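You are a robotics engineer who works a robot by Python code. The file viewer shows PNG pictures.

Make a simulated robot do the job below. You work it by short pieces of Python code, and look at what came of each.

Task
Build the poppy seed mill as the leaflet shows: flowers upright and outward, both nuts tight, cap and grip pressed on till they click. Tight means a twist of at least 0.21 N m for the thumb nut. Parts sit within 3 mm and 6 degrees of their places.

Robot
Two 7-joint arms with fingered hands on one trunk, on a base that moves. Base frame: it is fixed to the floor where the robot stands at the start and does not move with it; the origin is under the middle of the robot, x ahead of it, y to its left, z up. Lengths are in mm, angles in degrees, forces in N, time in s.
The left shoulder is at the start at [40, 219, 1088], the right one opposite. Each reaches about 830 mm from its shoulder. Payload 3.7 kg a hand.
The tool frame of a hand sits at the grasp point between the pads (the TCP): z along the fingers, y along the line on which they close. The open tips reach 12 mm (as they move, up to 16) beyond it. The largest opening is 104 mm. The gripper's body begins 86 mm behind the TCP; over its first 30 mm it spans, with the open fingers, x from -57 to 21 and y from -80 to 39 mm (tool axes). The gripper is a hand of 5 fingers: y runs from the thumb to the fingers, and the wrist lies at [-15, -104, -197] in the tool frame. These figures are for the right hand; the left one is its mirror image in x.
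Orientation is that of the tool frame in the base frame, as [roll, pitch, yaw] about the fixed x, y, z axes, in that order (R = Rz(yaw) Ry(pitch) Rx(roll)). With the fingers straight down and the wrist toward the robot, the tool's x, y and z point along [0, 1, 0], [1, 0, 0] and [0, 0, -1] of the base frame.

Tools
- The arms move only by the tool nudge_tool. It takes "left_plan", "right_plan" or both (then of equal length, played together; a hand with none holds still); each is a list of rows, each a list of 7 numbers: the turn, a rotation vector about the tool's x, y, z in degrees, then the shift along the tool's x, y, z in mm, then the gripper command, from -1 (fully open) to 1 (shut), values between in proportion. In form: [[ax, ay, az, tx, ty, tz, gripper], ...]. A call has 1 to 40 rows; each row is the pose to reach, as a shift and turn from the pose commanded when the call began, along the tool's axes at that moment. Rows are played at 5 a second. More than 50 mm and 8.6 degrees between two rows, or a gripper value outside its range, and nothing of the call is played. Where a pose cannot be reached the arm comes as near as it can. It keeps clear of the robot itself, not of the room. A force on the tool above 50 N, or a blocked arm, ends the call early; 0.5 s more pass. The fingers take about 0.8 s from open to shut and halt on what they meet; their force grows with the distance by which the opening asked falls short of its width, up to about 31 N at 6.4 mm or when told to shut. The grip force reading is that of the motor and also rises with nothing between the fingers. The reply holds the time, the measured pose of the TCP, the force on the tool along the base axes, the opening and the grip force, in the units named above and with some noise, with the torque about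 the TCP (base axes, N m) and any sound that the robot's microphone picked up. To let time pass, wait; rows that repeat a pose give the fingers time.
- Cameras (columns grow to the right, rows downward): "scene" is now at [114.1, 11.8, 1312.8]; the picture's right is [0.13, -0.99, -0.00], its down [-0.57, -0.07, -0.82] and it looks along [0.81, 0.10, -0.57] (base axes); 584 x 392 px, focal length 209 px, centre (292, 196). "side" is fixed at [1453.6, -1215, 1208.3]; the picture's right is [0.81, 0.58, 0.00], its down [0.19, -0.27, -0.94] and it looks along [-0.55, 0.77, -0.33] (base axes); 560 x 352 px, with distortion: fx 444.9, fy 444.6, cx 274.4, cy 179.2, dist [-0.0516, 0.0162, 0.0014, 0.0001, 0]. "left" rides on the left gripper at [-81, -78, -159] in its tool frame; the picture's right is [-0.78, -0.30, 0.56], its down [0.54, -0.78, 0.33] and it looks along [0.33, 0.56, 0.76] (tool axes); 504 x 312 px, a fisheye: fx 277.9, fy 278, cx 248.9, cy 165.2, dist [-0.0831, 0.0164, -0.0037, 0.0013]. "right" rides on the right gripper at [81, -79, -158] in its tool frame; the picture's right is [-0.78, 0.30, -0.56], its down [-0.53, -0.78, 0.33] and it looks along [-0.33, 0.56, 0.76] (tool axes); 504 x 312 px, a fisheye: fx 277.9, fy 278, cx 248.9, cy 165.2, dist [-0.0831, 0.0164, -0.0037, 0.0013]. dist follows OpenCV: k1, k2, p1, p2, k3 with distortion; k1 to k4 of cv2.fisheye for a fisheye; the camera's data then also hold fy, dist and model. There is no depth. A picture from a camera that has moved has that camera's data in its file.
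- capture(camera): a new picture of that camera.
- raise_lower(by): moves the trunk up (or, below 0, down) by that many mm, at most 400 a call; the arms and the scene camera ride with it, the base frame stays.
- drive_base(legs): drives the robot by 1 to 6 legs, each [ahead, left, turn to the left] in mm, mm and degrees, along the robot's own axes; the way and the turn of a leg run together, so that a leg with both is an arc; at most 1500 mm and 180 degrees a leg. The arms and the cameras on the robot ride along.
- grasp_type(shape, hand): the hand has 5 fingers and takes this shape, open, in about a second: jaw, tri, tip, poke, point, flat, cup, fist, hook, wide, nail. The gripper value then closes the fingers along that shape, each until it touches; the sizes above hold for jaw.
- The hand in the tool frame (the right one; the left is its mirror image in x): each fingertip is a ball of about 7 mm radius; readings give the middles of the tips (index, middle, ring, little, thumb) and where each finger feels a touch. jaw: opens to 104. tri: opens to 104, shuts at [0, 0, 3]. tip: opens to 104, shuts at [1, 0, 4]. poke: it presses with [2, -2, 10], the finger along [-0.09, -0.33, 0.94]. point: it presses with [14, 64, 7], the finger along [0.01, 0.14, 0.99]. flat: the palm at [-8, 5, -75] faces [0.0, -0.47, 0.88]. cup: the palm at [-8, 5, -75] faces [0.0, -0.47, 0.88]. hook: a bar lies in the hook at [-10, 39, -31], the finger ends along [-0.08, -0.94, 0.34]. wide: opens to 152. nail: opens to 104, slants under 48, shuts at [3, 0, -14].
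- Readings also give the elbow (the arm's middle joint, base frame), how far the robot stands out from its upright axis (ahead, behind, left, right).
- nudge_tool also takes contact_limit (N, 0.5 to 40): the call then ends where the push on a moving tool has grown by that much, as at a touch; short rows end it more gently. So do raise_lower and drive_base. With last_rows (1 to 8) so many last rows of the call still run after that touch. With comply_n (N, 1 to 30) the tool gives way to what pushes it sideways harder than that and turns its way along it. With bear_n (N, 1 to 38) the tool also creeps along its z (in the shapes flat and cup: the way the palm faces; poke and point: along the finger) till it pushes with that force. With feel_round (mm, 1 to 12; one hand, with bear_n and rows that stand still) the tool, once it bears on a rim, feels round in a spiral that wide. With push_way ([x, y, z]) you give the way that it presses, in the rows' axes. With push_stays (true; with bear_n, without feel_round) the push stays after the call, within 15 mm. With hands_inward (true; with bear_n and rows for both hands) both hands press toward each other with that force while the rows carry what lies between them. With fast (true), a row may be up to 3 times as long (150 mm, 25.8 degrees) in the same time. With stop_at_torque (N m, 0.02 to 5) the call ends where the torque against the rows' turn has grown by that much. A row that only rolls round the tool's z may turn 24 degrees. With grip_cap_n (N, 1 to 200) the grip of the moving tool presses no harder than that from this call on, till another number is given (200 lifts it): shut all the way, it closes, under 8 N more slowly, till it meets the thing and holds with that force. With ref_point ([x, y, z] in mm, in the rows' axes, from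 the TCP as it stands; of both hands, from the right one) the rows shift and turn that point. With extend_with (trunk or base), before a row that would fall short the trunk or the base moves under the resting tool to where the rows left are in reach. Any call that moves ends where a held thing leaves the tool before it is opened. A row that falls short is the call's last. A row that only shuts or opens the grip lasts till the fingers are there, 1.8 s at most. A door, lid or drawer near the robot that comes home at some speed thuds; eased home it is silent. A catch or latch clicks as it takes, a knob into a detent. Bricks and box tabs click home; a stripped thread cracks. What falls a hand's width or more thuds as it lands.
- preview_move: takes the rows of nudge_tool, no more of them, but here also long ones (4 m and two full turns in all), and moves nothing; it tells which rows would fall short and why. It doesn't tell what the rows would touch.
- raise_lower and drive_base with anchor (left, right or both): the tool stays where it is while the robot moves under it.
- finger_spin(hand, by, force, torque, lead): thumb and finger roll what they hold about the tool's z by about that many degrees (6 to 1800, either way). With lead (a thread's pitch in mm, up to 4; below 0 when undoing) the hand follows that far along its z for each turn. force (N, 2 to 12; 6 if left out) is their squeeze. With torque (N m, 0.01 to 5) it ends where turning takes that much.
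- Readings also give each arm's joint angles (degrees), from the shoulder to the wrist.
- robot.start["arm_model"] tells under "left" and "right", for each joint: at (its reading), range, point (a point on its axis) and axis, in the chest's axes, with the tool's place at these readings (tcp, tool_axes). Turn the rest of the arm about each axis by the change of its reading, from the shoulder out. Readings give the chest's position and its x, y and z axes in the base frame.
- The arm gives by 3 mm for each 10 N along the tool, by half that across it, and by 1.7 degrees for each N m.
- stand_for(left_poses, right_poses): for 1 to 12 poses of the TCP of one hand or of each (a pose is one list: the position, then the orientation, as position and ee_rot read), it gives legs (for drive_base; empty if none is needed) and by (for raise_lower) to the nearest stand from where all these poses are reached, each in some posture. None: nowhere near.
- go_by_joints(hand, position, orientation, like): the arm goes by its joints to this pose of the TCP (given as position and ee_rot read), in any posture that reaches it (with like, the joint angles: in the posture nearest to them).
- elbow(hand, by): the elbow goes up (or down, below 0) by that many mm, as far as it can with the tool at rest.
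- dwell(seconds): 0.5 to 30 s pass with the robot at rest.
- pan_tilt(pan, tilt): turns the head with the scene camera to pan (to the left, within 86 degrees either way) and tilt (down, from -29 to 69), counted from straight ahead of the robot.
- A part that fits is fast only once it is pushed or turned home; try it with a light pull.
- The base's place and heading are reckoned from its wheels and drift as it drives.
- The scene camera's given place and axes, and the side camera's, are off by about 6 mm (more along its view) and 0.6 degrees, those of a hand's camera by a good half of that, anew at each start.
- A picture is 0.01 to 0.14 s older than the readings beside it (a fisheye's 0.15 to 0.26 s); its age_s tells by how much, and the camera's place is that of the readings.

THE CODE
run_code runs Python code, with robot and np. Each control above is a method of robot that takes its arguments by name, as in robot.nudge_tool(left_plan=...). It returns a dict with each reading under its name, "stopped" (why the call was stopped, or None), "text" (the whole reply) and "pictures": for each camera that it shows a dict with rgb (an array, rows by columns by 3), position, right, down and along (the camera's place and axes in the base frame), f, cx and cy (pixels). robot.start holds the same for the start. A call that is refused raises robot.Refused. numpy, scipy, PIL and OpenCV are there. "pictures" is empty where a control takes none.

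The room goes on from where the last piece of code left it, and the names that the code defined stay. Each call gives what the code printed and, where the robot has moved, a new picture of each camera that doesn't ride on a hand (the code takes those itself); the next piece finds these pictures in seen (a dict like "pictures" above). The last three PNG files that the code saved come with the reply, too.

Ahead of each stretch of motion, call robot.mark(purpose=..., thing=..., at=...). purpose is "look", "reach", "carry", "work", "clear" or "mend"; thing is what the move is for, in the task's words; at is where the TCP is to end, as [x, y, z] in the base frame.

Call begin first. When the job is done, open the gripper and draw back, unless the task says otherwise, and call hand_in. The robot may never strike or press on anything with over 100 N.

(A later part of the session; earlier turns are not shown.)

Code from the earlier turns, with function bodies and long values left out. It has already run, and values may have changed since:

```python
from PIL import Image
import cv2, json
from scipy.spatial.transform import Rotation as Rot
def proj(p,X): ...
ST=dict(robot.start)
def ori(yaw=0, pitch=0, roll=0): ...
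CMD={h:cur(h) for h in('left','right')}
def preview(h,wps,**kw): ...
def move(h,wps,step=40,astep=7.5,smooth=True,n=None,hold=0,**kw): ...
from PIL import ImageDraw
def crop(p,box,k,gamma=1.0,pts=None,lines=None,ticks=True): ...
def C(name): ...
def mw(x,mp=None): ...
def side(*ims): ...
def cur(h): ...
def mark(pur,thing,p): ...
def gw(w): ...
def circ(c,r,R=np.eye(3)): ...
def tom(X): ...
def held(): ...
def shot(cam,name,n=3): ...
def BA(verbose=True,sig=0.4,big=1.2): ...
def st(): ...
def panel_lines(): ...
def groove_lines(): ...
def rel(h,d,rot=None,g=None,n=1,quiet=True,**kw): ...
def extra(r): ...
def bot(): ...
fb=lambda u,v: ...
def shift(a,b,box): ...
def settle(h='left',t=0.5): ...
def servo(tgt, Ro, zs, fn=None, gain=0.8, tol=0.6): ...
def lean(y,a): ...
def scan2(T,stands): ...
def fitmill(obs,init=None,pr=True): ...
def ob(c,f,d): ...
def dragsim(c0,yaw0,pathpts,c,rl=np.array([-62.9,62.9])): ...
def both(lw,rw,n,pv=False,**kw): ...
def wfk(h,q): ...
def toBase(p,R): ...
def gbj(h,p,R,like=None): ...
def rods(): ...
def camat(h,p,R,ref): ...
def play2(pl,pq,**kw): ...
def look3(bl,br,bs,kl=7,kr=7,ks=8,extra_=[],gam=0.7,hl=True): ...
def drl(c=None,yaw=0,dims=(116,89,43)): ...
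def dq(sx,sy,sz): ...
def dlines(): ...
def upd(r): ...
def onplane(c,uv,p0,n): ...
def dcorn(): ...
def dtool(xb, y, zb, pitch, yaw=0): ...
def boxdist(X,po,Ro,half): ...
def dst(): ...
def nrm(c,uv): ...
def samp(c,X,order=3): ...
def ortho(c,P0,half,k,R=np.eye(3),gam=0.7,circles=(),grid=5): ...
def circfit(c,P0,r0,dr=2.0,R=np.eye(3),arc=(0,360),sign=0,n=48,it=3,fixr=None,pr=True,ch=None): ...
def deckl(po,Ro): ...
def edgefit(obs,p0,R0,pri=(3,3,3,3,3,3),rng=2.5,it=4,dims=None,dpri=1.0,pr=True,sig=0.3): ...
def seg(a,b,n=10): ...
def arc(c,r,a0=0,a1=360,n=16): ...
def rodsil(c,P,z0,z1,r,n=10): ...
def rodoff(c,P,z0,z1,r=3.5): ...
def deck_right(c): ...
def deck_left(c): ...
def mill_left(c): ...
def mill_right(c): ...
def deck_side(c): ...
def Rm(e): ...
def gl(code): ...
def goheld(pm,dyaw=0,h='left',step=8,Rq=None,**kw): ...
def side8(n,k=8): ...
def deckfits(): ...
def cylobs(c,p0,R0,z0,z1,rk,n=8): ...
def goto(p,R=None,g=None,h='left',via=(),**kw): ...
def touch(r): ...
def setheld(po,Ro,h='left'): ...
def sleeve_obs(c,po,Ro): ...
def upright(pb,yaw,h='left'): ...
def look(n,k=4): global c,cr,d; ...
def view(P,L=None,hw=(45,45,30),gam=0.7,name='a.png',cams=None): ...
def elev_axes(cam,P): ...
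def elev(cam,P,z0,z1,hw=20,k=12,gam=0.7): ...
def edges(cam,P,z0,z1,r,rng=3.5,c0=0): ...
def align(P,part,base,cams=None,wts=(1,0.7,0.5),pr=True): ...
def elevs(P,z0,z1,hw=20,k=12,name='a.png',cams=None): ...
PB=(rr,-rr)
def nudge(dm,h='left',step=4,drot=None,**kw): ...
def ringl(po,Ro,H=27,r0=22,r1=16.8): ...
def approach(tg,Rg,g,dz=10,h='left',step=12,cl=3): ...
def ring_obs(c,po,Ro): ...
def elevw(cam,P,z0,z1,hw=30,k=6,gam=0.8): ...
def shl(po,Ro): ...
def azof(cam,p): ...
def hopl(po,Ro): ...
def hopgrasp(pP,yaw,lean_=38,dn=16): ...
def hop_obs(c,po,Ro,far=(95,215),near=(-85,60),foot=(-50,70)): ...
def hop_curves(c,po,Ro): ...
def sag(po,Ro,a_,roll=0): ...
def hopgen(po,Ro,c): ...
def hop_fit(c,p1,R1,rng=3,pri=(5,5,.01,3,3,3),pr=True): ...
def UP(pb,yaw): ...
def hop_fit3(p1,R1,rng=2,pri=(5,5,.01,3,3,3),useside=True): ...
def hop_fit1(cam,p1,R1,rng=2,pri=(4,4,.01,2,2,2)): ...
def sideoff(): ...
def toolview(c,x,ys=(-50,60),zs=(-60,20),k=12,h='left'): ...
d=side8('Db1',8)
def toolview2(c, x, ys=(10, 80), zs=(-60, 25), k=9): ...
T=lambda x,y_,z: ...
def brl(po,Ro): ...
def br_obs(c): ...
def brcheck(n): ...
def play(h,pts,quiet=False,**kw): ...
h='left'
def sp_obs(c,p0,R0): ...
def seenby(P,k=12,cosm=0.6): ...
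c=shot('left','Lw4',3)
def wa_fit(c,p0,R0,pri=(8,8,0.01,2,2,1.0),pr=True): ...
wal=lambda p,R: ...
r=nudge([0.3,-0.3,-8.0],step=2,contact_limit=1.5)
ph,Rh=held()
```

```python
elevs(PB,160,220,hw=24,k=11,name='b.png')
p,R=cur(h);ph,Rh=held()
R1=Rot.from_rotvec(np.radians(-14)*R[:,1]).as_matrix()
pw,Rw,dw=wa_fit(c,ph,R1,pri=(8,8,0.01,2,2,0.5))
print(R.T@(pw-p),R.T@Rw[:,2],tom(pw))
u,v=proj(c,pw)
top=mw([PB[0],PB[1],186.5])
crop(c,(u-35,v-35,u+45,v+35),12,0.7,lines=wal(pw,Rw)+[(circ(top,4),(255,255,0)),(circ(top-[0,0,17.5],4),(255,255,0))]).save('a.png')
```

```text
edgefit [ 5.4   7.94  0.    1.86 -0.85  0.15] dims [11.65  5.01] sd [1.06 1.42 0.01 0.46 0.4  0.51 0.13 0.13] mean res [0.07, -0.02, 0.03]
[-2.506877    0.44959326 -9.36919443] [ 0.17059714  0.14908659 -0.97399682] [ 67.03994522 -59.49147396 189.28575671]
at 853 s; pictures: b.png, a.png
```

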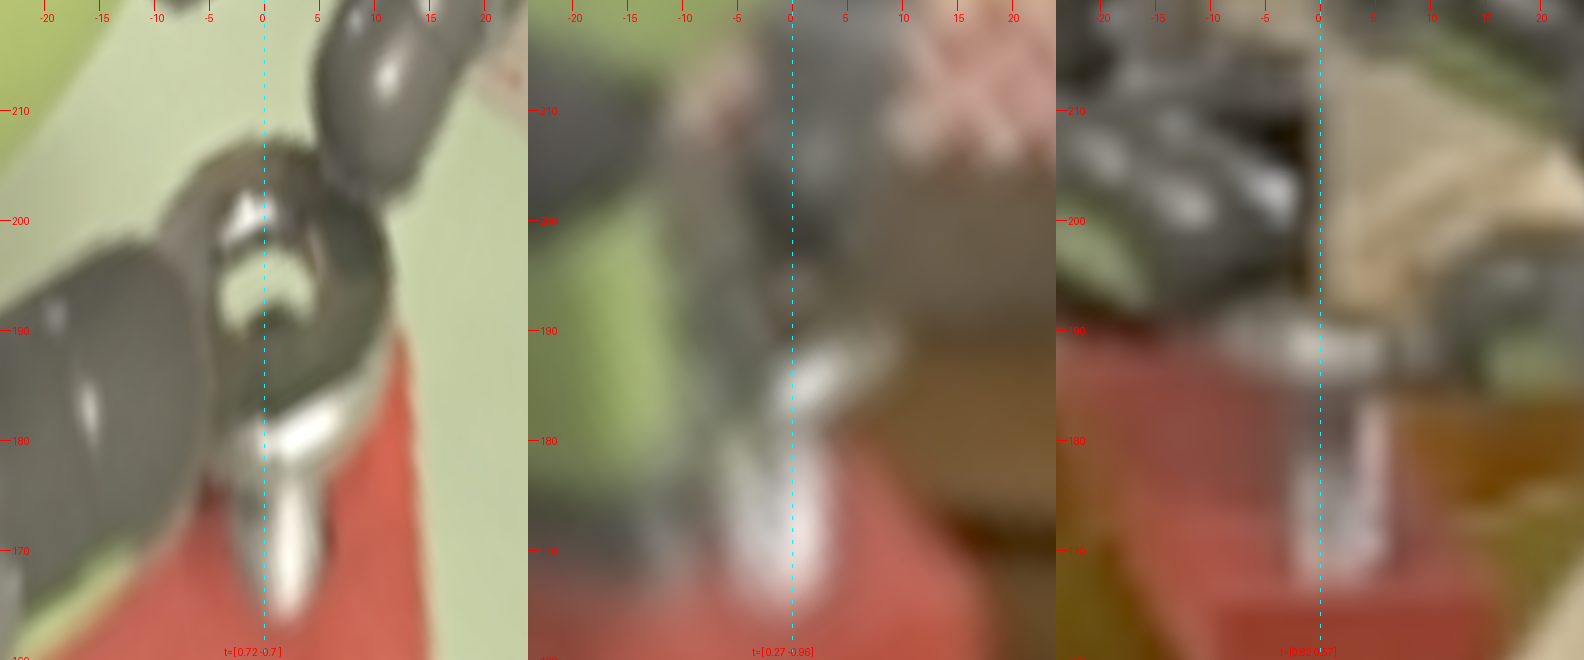

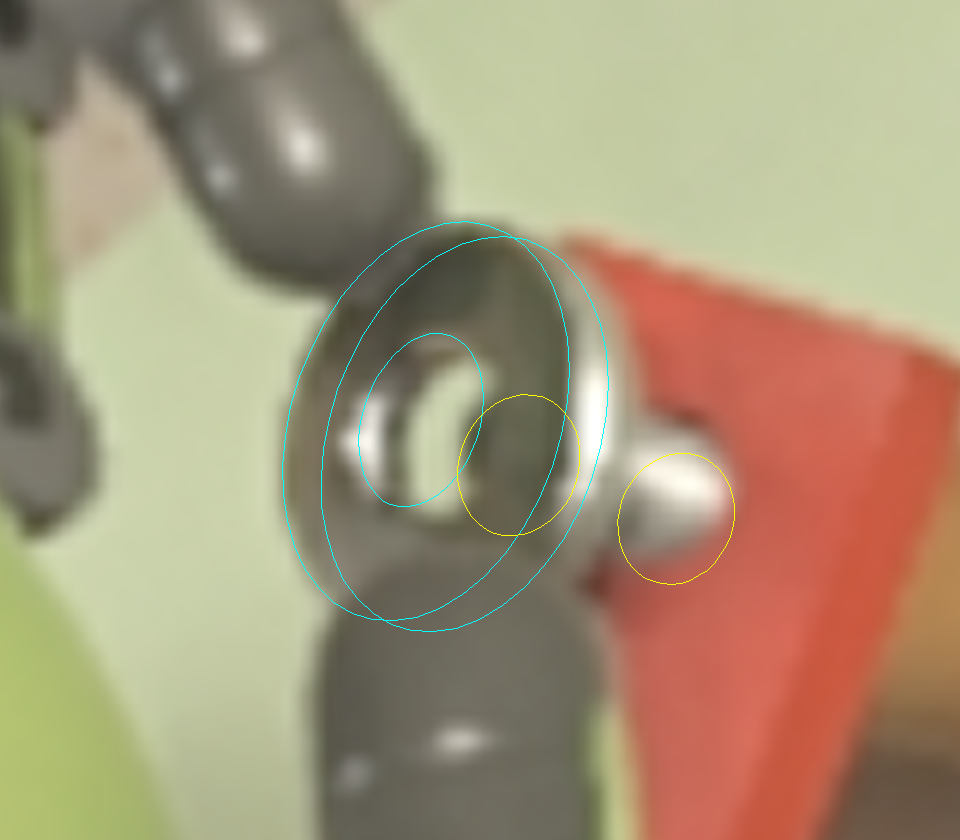

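```python
r=nudge([-1.8,-2.9,0.3],step=1.5)
look('w9');ph,Rh=held();print(tom(ph));touch(r)
elevs(PB,160,220,hw=24,k=11,name='b.png')
view(mw([PB[0],PB[1],185]),None,hw=(35,25,16))
```

```text
left t 856.2 pos [ 888.3 -666.4  975.9] err [ 0.5 -2.4  0.1] rot err [ 0.3 -0.  -0.1] F [-0.5  0.3  0.3] T [-0.01  0.    0.02] w 16.3 gf 5.3 q [84.7, 2.4, -84.7, 45.4, 50.8, -70.0, 61.7]
[ 64.09847397 -62.38764022 189.31580542]
['left_touch: [[-0.7, 10.3, -7.6], -, -, -, [0.2, -12.2, -7.0]]'] [[-3.3, 15.0, -12.9], [9.0, -3.2, -57.0], [-2.4, -17.0, -15.4]]
at 857 s; pictures: scene, side, b.png, a.png
```

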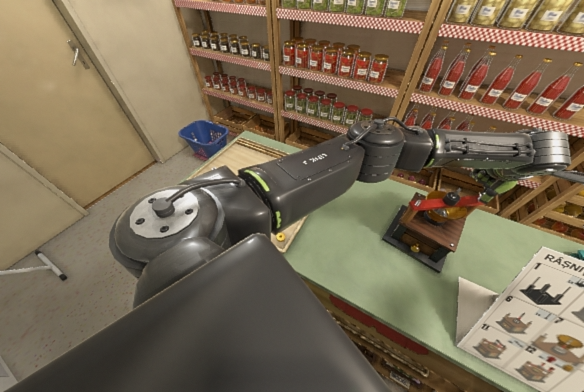

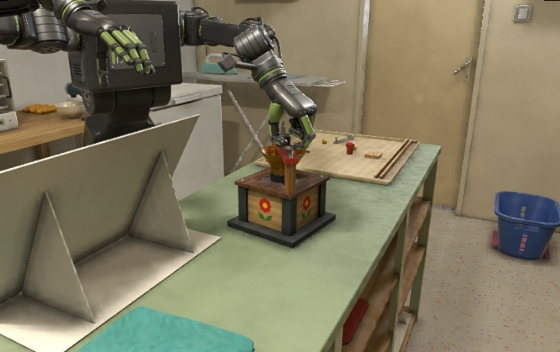

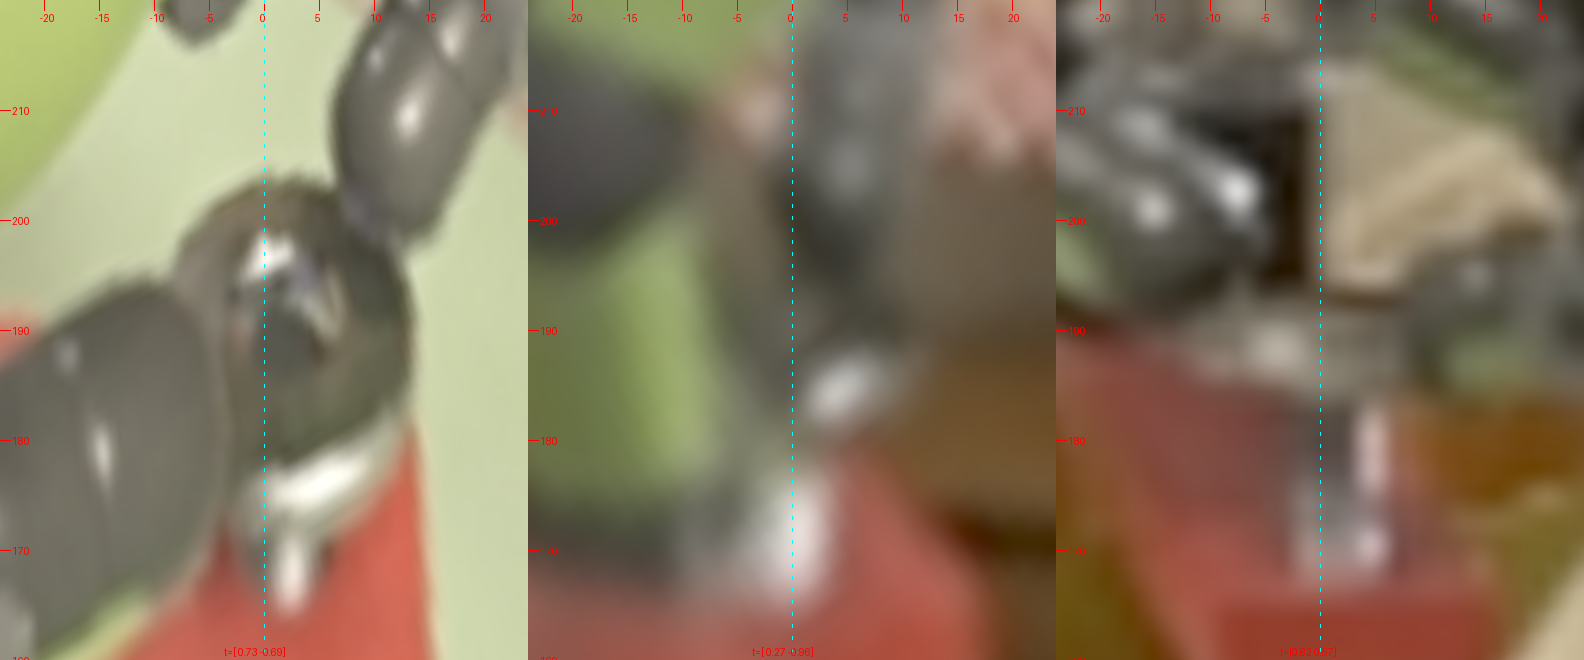

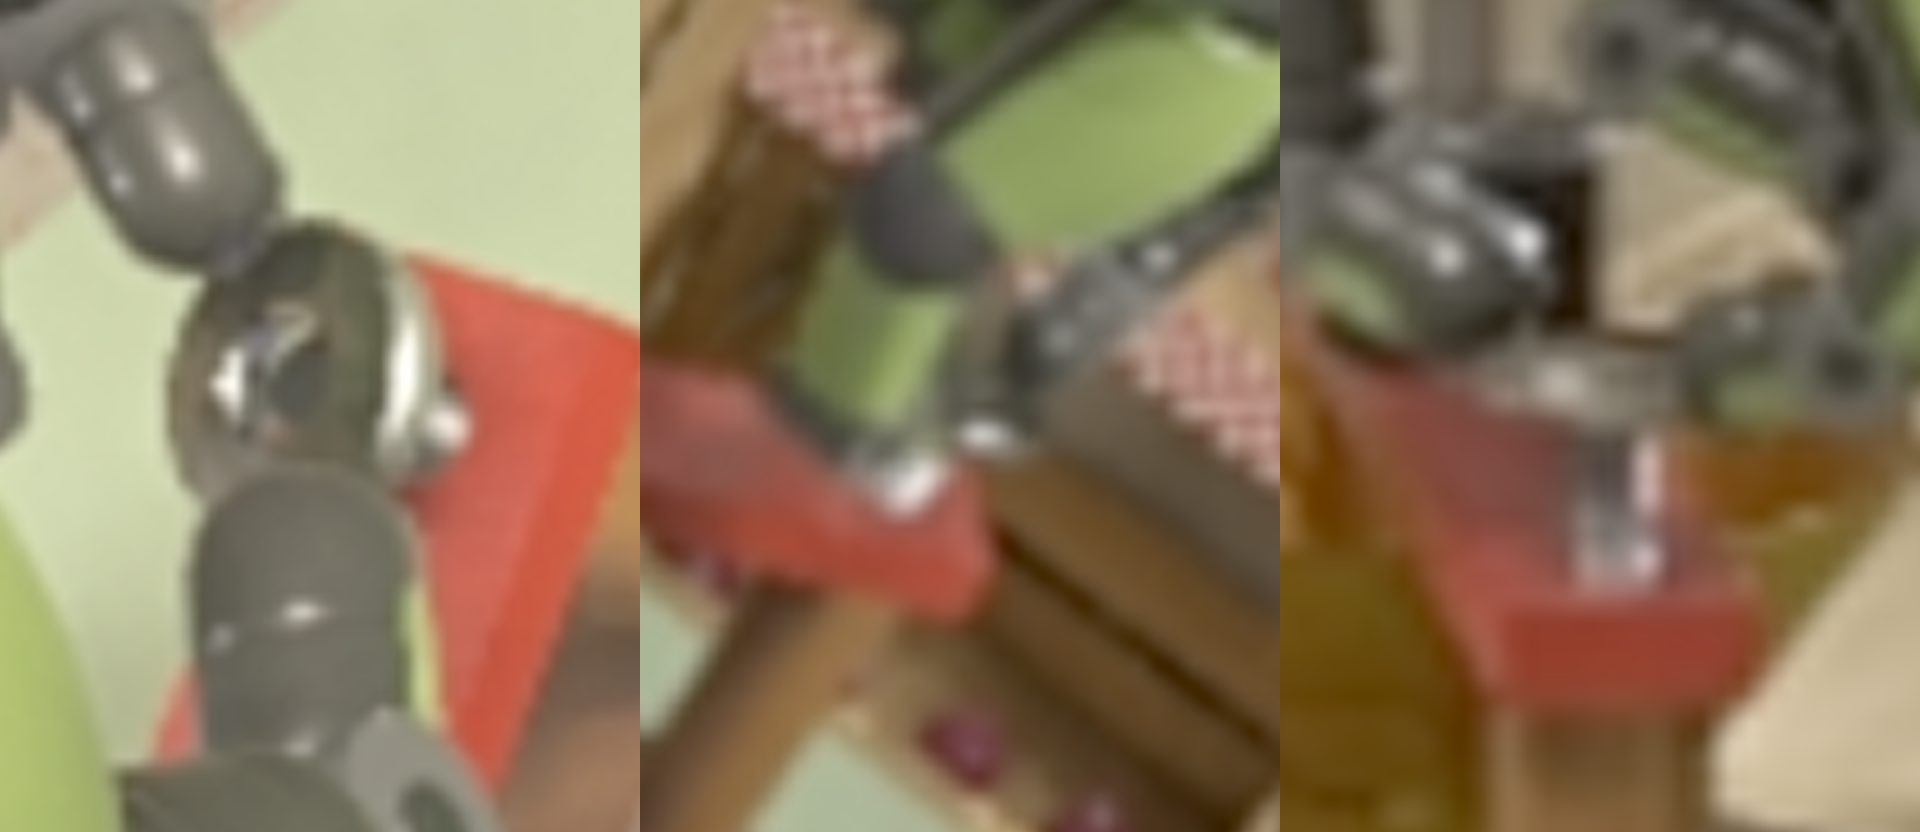

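```python
r=nudge([0,0,-16.0],step=2,contact_limit=2)
look('w10');ph,Rh=held();print(tom(ph));touch(r)
view(mw([PB[0],PB[1],178]),None,hw=(35,25,16))
```

```text
left t 861.9 pos [ 887.6 -665.5  961.1] err [-0.2 -1.5  0. ] rot err [ 0.3  0.2 -0.1] F [2.  0.4 0.5] T [-0.01  0.01  0.01] w 14.9 gf 4.9 q [83.2, 2.2, -85.0, 45.0, 49.8, -68.7, 62.2]
  | stopped in row 8 (left hand): the force on the tool changed by as much as was asked; the commanded pose now lies on the row's line, as far along as the tool got
[ 63.41454108 -61.59138288 174.42064569]
['left_touch: [[-0.2, 10.4, -6.7], -, -, -, [-0.5, -12.3, -7.5]]'] [[-2.6, 15.0, -12.9], [9.0, -3.2, -57.0], [-2.1, -17.4, -13.5]]
at 863 s; pictures: scene, side, a.png
```

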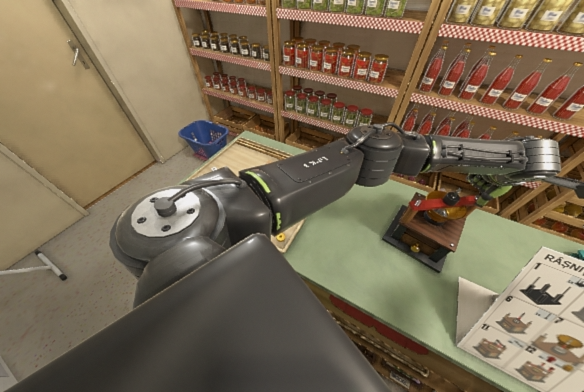

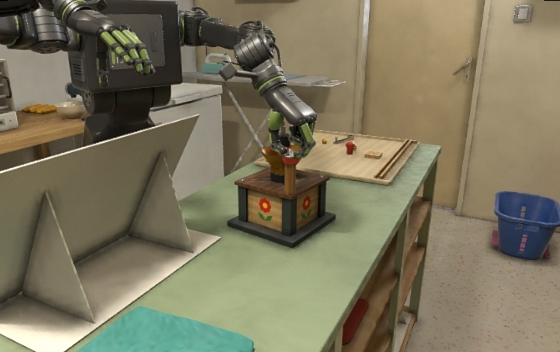

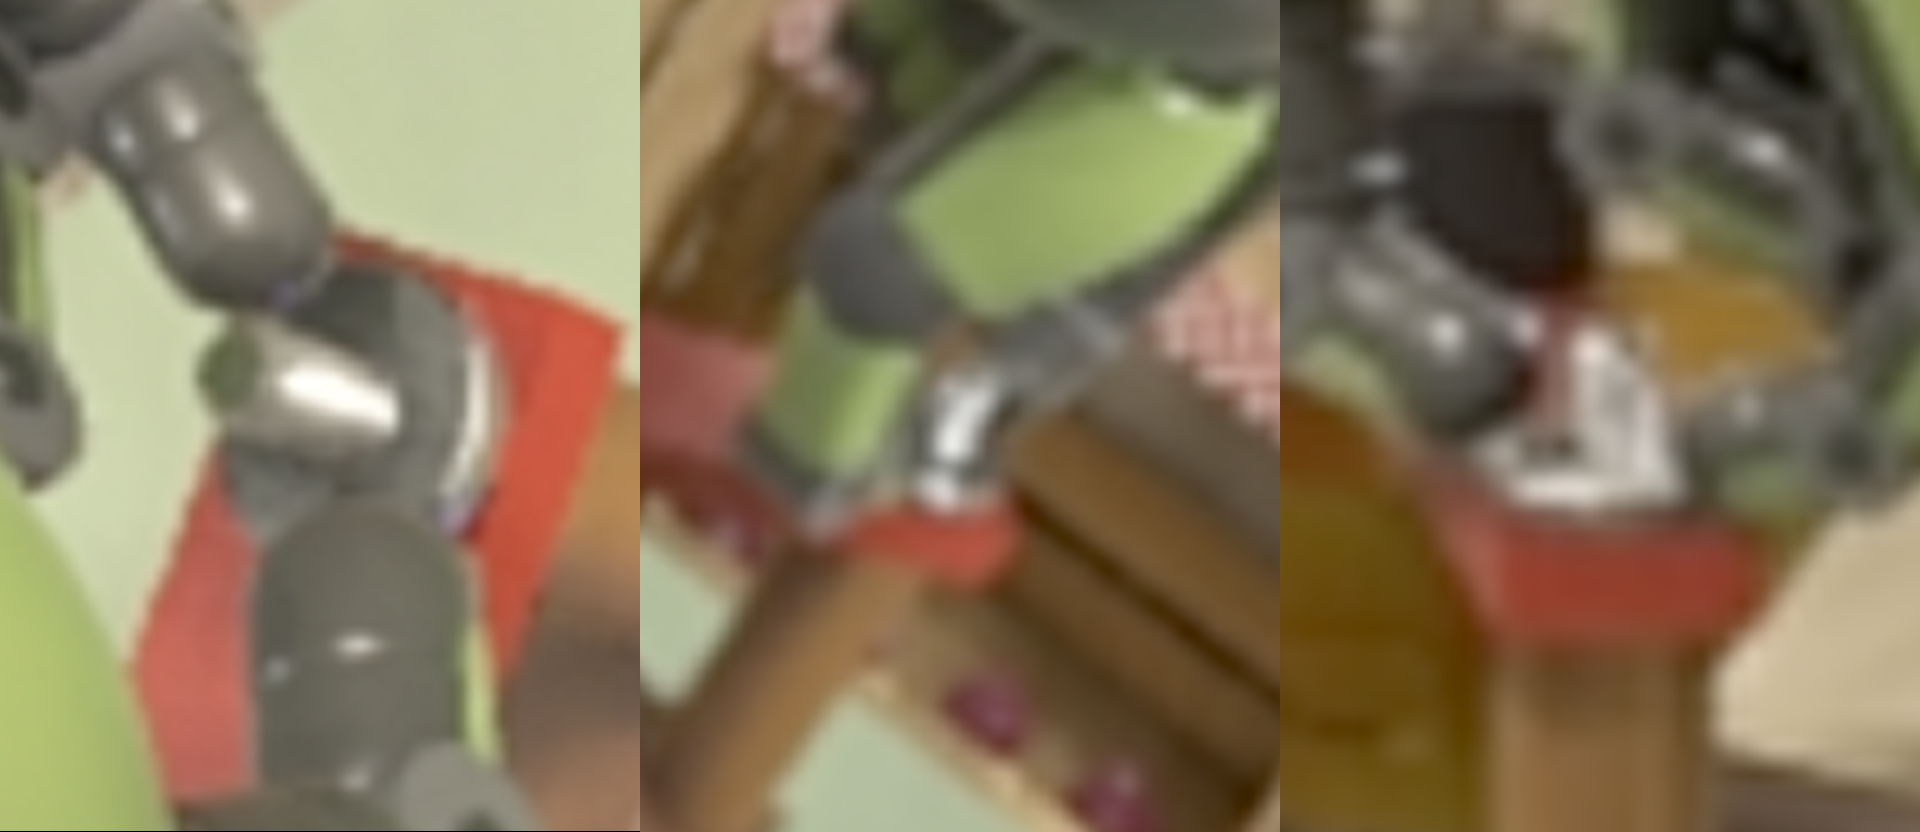

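```python
p,R=CMD[h]
mark('clear','washer',p+[0,0,80])
r=move(h,[(p+[0,0,0.5],R,gw(34))],n=3,quiet=True)
r=move(h,[(p+[0,0,30],R,gw(34))],step=10)
look('w11')
view(mw([PB[0],PB[1],178]),None,hw=(35,25,16))
WA1=np.array([608,-54.3,790.]);R1_=ori(-3)
wps=[(np.array([880,-655,1045.]),R,gw(34)),(np.array([850,-420,1045.]),ori(-8),gw(34)),(np.array([760,-200,950.]),ori(-5),gw(34)),(np.array([640,-70,860.]),R1_,gw(34)),(WA1+[0,0,35],R1_,gw(34))]
preview(h,wps,step=35)
```

```text
left t 866.0 pos [ 887.2 -665.1  990.4] err [-0.5 -1.1 -0.7] rot err [ 0.2  0.  -0.2] F [-0.2  0.  -0.5] T [-0.01  0.   -0.01] w 34.3 gf 0.1 q [85.6, 2.8, -83.4, 46.4, 50.7, -71.7, 61.1]
23 rows: every row is in reach
left fingertips at the last pose, as now bent (base frame): [[631.0, 48.0, 842.0], [602.0, 55.0, 875.0], [597.0, 71.0, 884.0], [594.0, 82.0, 890.0], [582.0, 42.0, 843.0]]
at 868 s; pictures: scene, side, a.png
```

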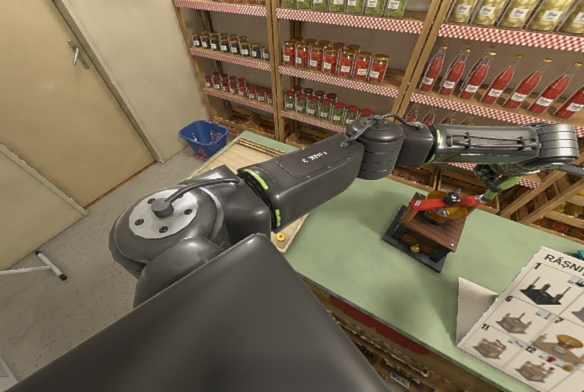

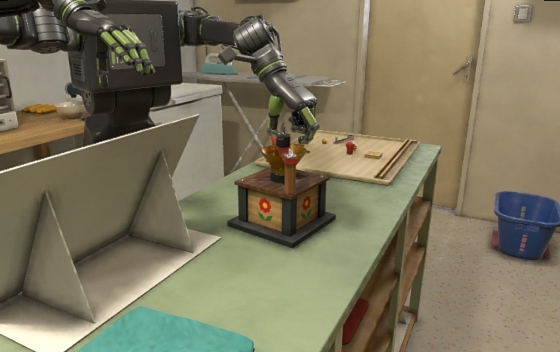

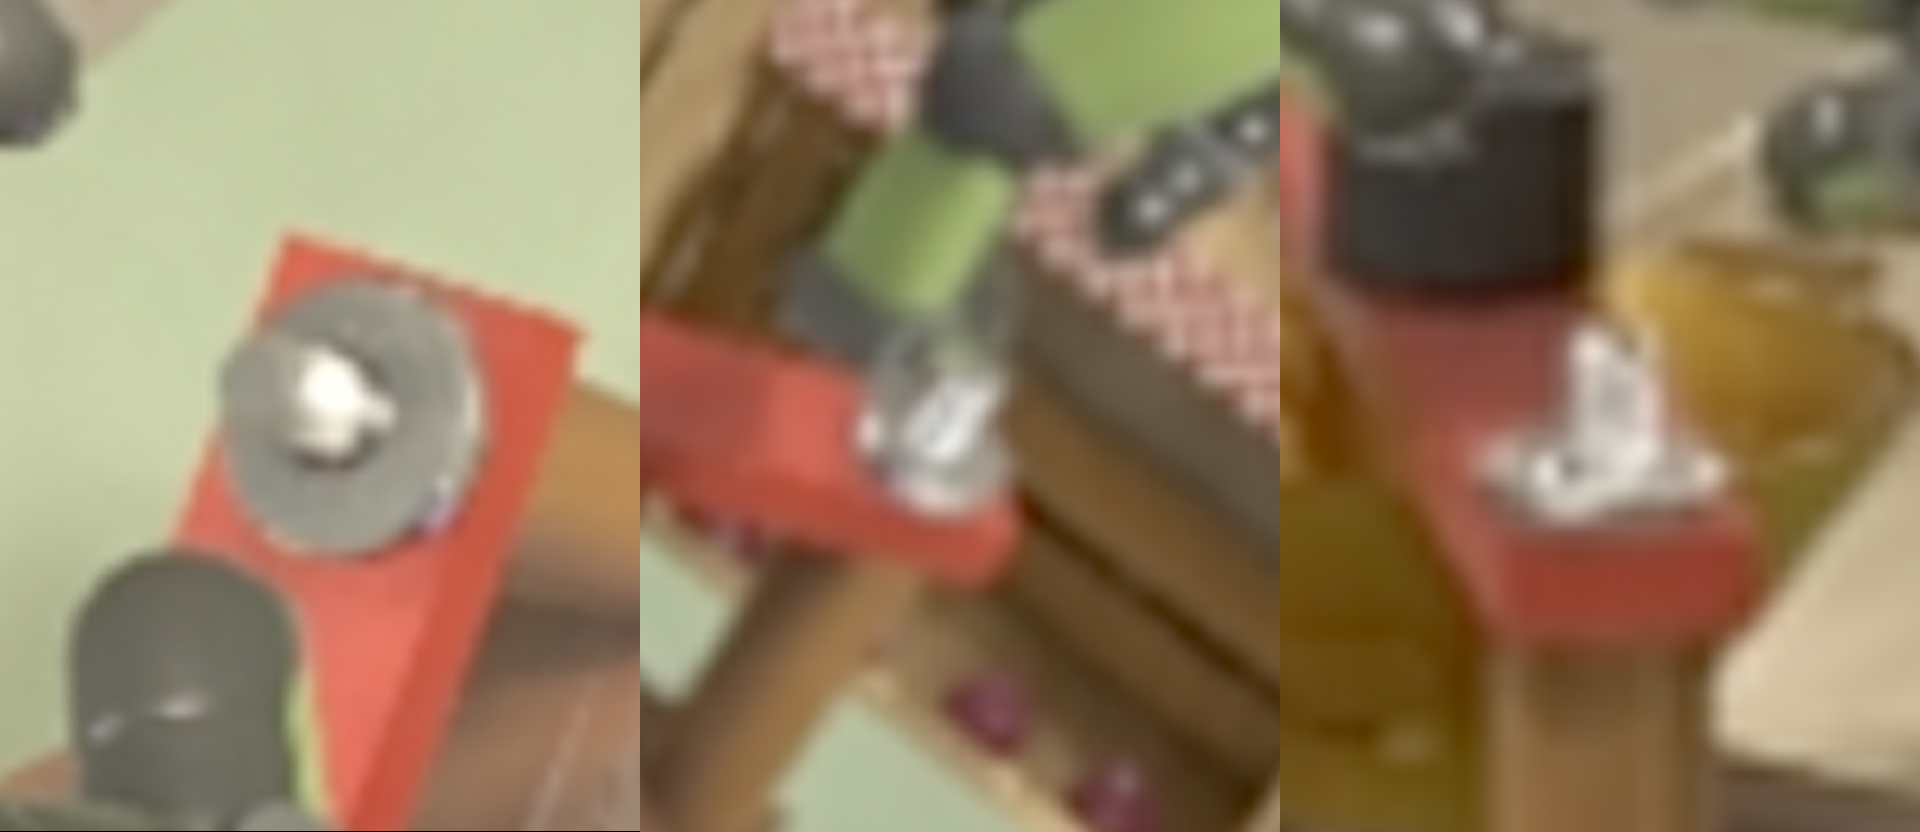

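```python
toolview(d,0,ys=(-80,70),zs=(-70,15),k=10).save('a.png')
def sect(cam,P0,ex,ez,xs,zs,k=10):
    X,Z=np.meshgrid(np.arange(xs[0],xs[1],1/k),np.arange(zs[1],zs[0],-1/k))
    uv=proj(cam,np.array(P0,float)+X.reshape(-1,1)*np.array(ex)+Z.reshape(-1,1)*np.array(ez)).reshape(*X.shape,2).astype(np.float32)
    a_=cv2.remap(np.asarray(cam['rgb']).astype(np.float32),uv[...,0],uv[...,1],cv2.INTER_CUBIC)
    im=Image.fromarray((np.clip(a_/255,0,1)**0.8*255).astype(np.uint8));dr=ImageDraw.Draw(im)
    for t in range(xs[0],xs[1],5): dr.line([((t-xs[0])*k,0),((t-xs[0])*k,8)],fill='red');dr.text(((t-xs[0])*k,10),str(t),fill='red')
    for t in range(zs[0],zs[1],5): dr.line([(0,(zs[1]-t)*k),(8,(zs[1]-t)*k)],fill='red');dr.text((10,(zs[1]-t)*k),str(t),fill='red')
    return im
print([(n,C(n)['position'].round()) for n in ('Ld13','Ld1','Ld0','Ld5','Ld14','Ls0','Ls1')])
side(*[ortho(C(n),[600,-54,787],(50,40),8) for n in ('Ld13','Ld1','Ld0')]).save('b.png')
```

```text
[('Ld13', array([532., -27., 958.])), ('Ld1', array([529., 122., 905.])), ('Ld0', array([526., 123., 978.])), ('Ld5', array([566., -24., 988.])), ('Ld14', array([ 538.,  -28., 1010.])), ('Ls0', array([ 527., -108., 1050.])), ('Ls1', array([ 521., -112., 1056.]))]
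at 868 s; pictures: a.png, b.png
```

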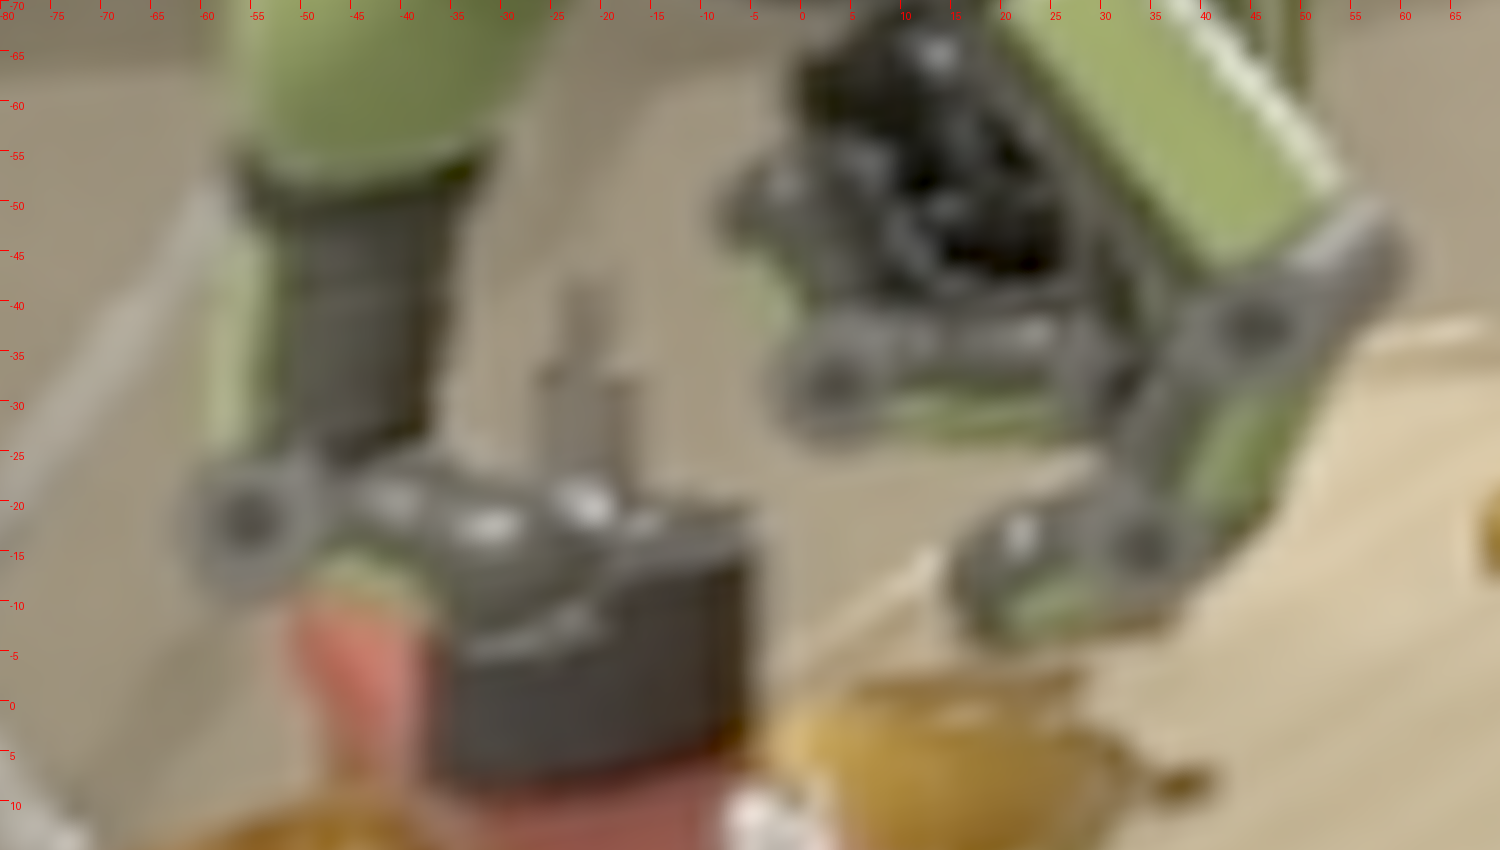

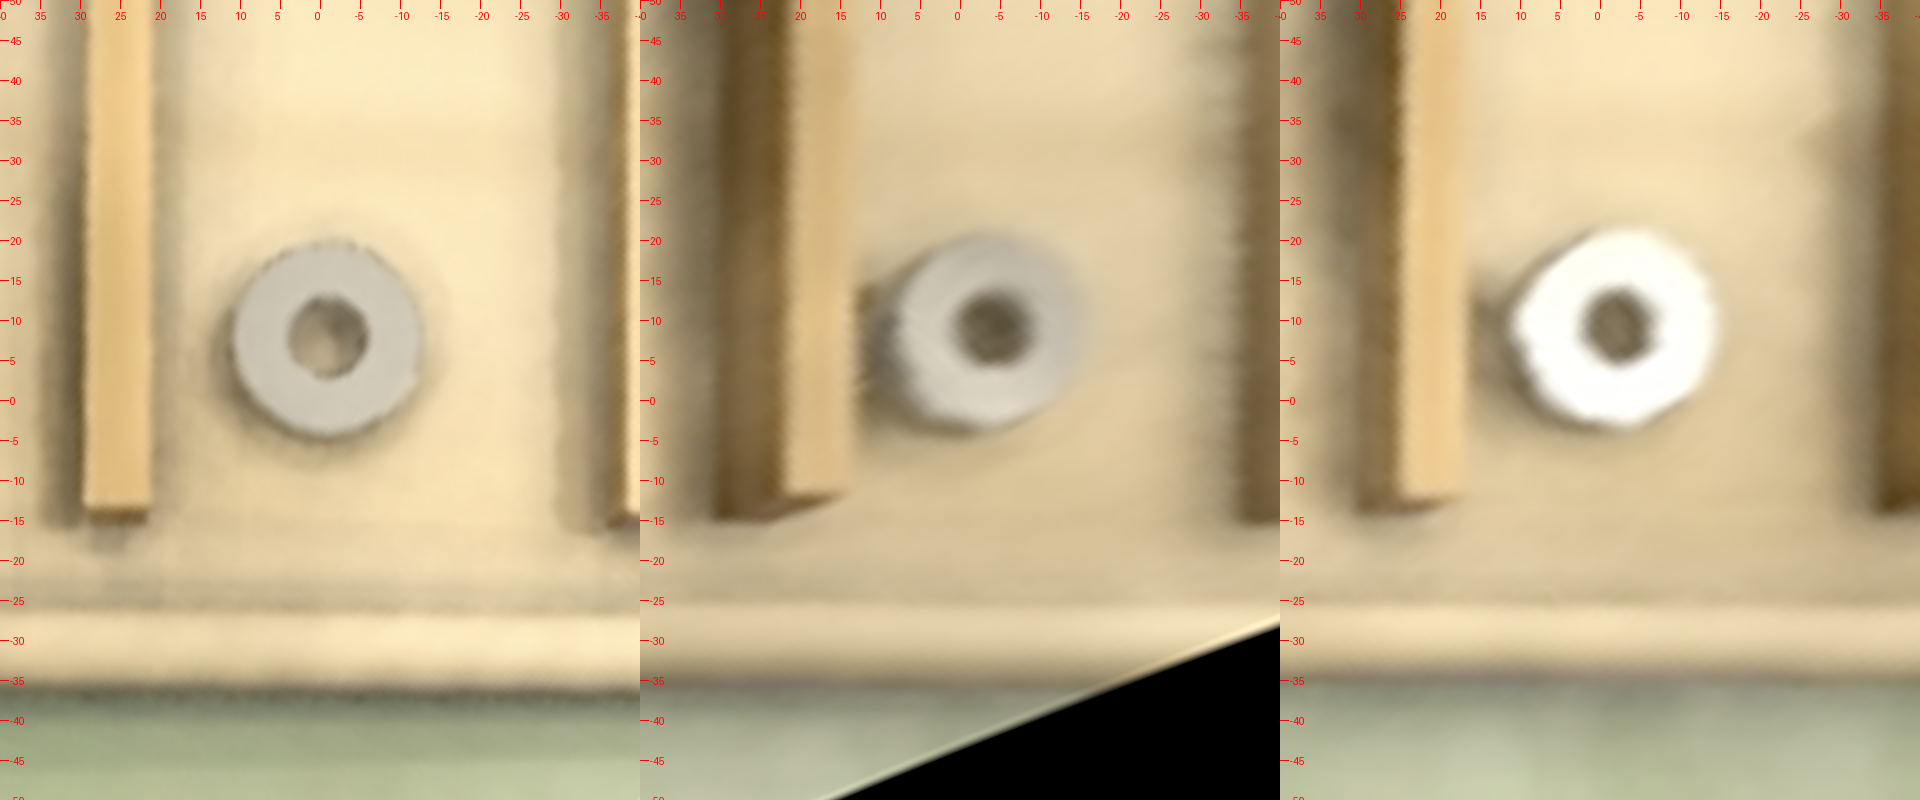

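```python
cc=C('Da1') 
a1=crop(cc,(250,120,430,195),10,0.8);a1.save('a.png')
print(seenby([570,-230,790],10));print(seenby([945,-230,790],10));print(seenby([570,250,790],10));print(seenby([945,250,790],10));print(seenby([750,265,790],10))
```

```text
[(290, 'Ls0', 355, 152), (295, 'Ls1', 350, 156), (461, 'L1', 334, 286), (553, 'R0', 153, 149), (579, 'L0', 421, 60), (608, 'S1', 213, 316), (650, 'S2', 267, 266), (663, 'L24', 133, 114), (681, 'Sd0', 285, 250), (681, 'Sk0', 285, 250)]
[(214, 'Lb5', 355, 78), (216, 'Lb4', 361, 83), (222, 'Lb1', 358, 81), (227, 'L26', 370, 205), (235, 'Lb0', 378, 111), (235, 'Lb2', 338, 79), (235, 'Lb3', 331, 63), (272, 'Lb6', 372, 121), (273, 'Lw4', 428, 29), (285, 'Lw0', 425, 35)]
[(276, 'Ls7', 316, 275), (288, 'Ls8', 312, 283), (288, 'Ls9', 312, 282), (291, 'Lr0', 231, 274), (306, 'Lr1', 233, 278), (548, 'L0', 247, 220), (742, 'S0', 205, 251), (850, 'S2', 102, 268), (899, 'S1', 37, 294), (921, 'Sk8', 177, 195)]
[(272, 'L5', 258, 267), (297, 'L4', 272, 267), (328, 'La2', 155, 159), (328, 'La3', 155, 159), (329, 'Lp1', 301, 152), (329, 'Lp2', 301, 152), (340, 'Lp3', 315, 171), (340, 'Lp4', 315, 171), (355, 'La0', 178, 171), (355, 'La1', 178, 171)]
[(274, 'Lp1', 189, 285), (274, 'Lp2', 188, 285), (287, 'Lp3', 209, 302), (287, 'Lp4', 209, 302), (309, 'Lp0', 221, 284), (321, 'Ls7', 327, 109), (326, 'Ls8', 325, 121), (326, 'Ls9', 326, 121), (328, 'Lr0', 254, 116), (340, 'Lr1', 254, 127)]
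at 868 s; pictures: a.png
```

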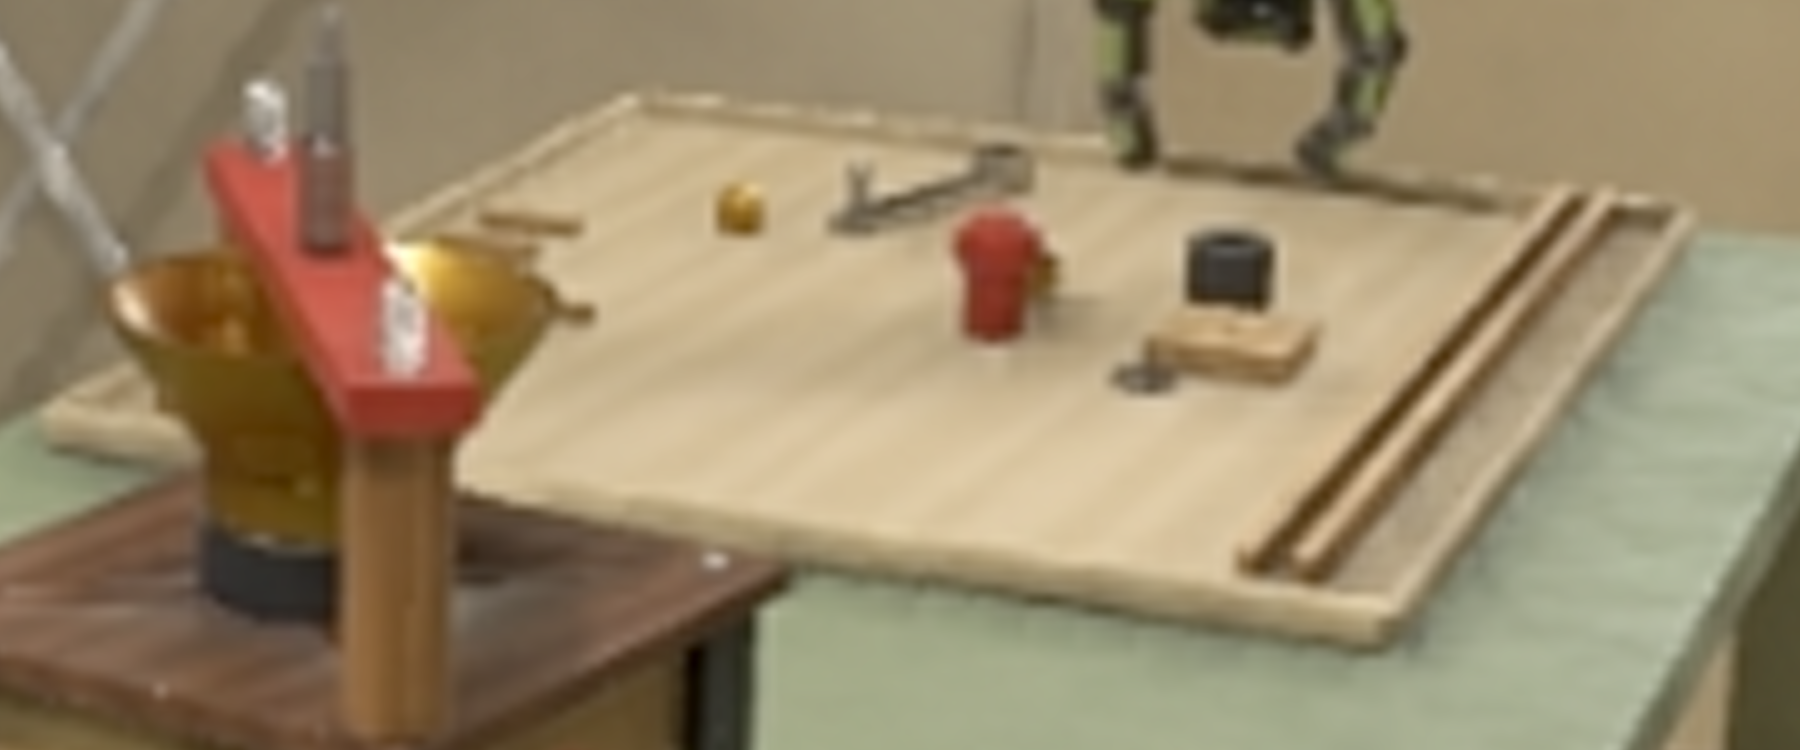

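```python
WA1=np.array([608,-54.6,789.5]);R1_=ori(-3,4)
th=np.array([0,-37.5,2.0])
tg=WA1+[0,0,7]-R1_@th
mark('reach','washer',tg)
p,R=CMD[h]
wps=[(np.array([880,-655,1045.]),R,gw(36)),(np.array([850,-420,1045.]),ori(-8),gw(50)),(np.array([760,-200,950.]),ori(-5),gw(60)),(np.array([670,-70,865.]),R1_,gw(60)),(tg+[0,0,30],R1_,gw(60))]
r=move(h,wps,step=35)
c=shot('left','Lw12',4)
p,R=cur(h);ft=np.array(ST['left_fingertips']);print(ft)
Pw,_=circfit(c,WA1,5,dr=2.5);Pw2,_=circfit(c,WA1,11.8,dr=2.5)
u,v=proj(c,WA1)
crop(c,(u-110,v-120,u+50,v+40),6,0.7,lines=[circ(Pw,11.5)],pts=[p+R@ft[0],p+R@ft[4]]).save('a.png')
```

```text
left t 873.8 pos [643.  -57.  833.7] err [-2.2 -0.5  2.6] rot err [ 0.3  0.  -0.2] F [-0.2 -0.5 -0.7] T [-0.01 -0.01  0.  ] w 59.4 gf 0.0 q [80.5, 119.7, -128.3, 124.4, 5.5, -24.9, 81.1]
[[  0.2  36.6  -4.6]
 [  9.7  -4.3 -47.4]
 [ 24.6  -6.7 -55.8]
 [ 36.4  -8.8 -61.8]
 [ -0.1 -37.3  -5.3]]
circle [607.31 -53.74 789.5 ] r 4.73 rms 0.14
circle [607.64 -53.42 789.5 ] r 11.77 rms 0.14
at 874 s; pictures: scene, side, a.png
```

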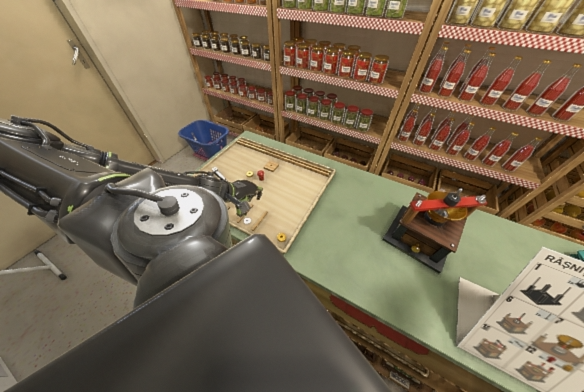

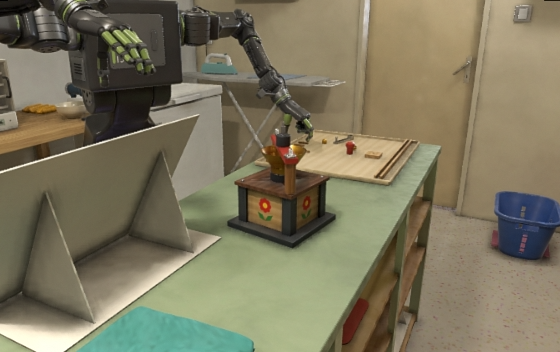

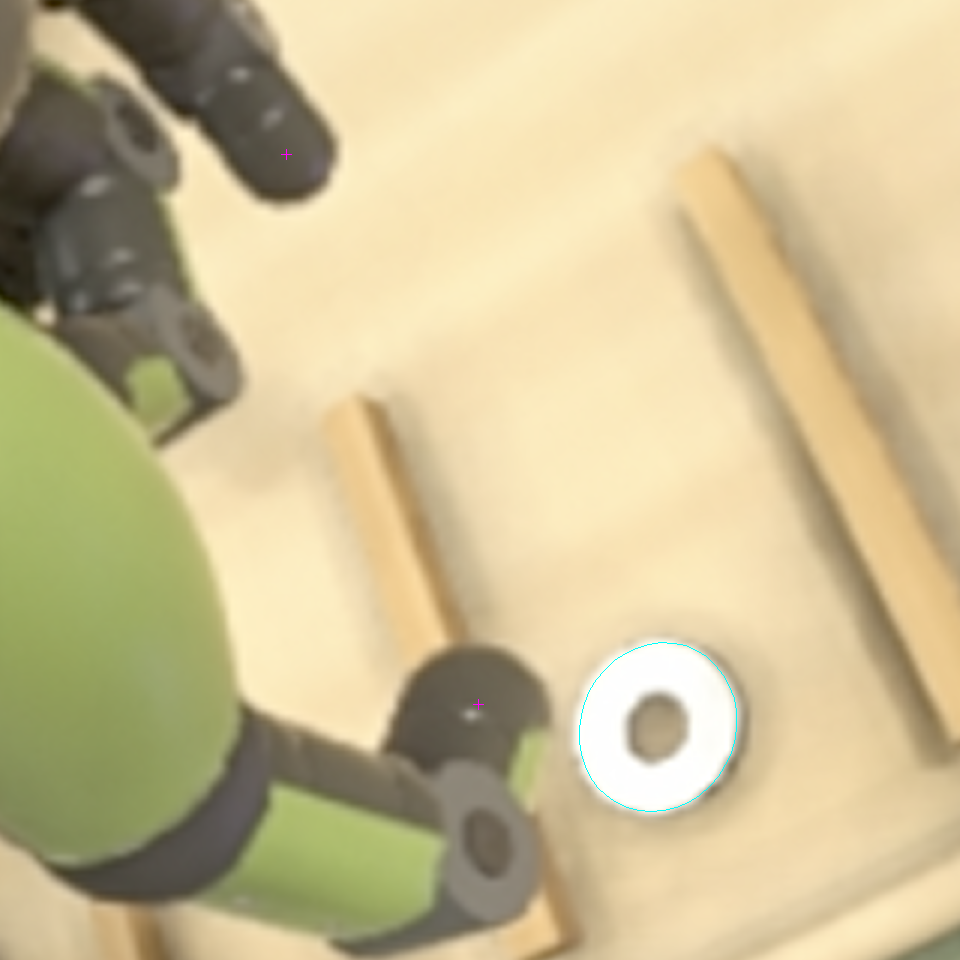

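```python
Pw=(Pw+Pw2)/2
tg=np.array([Pw[0],Pw[1],792.0])-R1_@ft[4]
r=approach(tg,R1_,gw(60),dz=14,cl=2);touch(r)
c=shot('left','Lw13',4)
p,R=cur(h);ft=np.array(ST['left_fingertips']);print(p+R@ft[4],p+R@ft[0])
u,v=proj(c,Pw)
crop(c,(u-90,v-110,u+60,v+40),6,0.7,lines=[circ(Pw,11.5)],pts=[p+R@ft[0],p+R@ft[4]]).save('a.png')
```

```text
miss [ 1.9  0.1 -0.6]
left t 879.4 pos [646.9 -55.9 793.8] err [ 0.4 -1.1 -0. ] rot err [ 0.4  0.1 -0.1] F [-0.4  0.5  0.6] T [-0.01  0.02 -0.04] w 59.4 gf 0.0 q [91.9, 117.4, -141.8, 118.6, -1.8, -24.8, 85.6]
  | stopped in row 4 (left hand): the force on the tool changed by as much as was asked; the commanded pose now lies on the row's line, as far along as the tool got
['left_touch: [-, -, -, -, [-5.4, -37.2, 1.6]]'] [[0.2, 36.6, -4.6], [9.7, -4.3, -47.4], [-0.1, -37.3, -5.3]]
[609.27625014 -54.12329244 796.52178852] [682.97136261 -57.46018512 800.95862812]
at 880 s; pictures: scene, side, a.png
```

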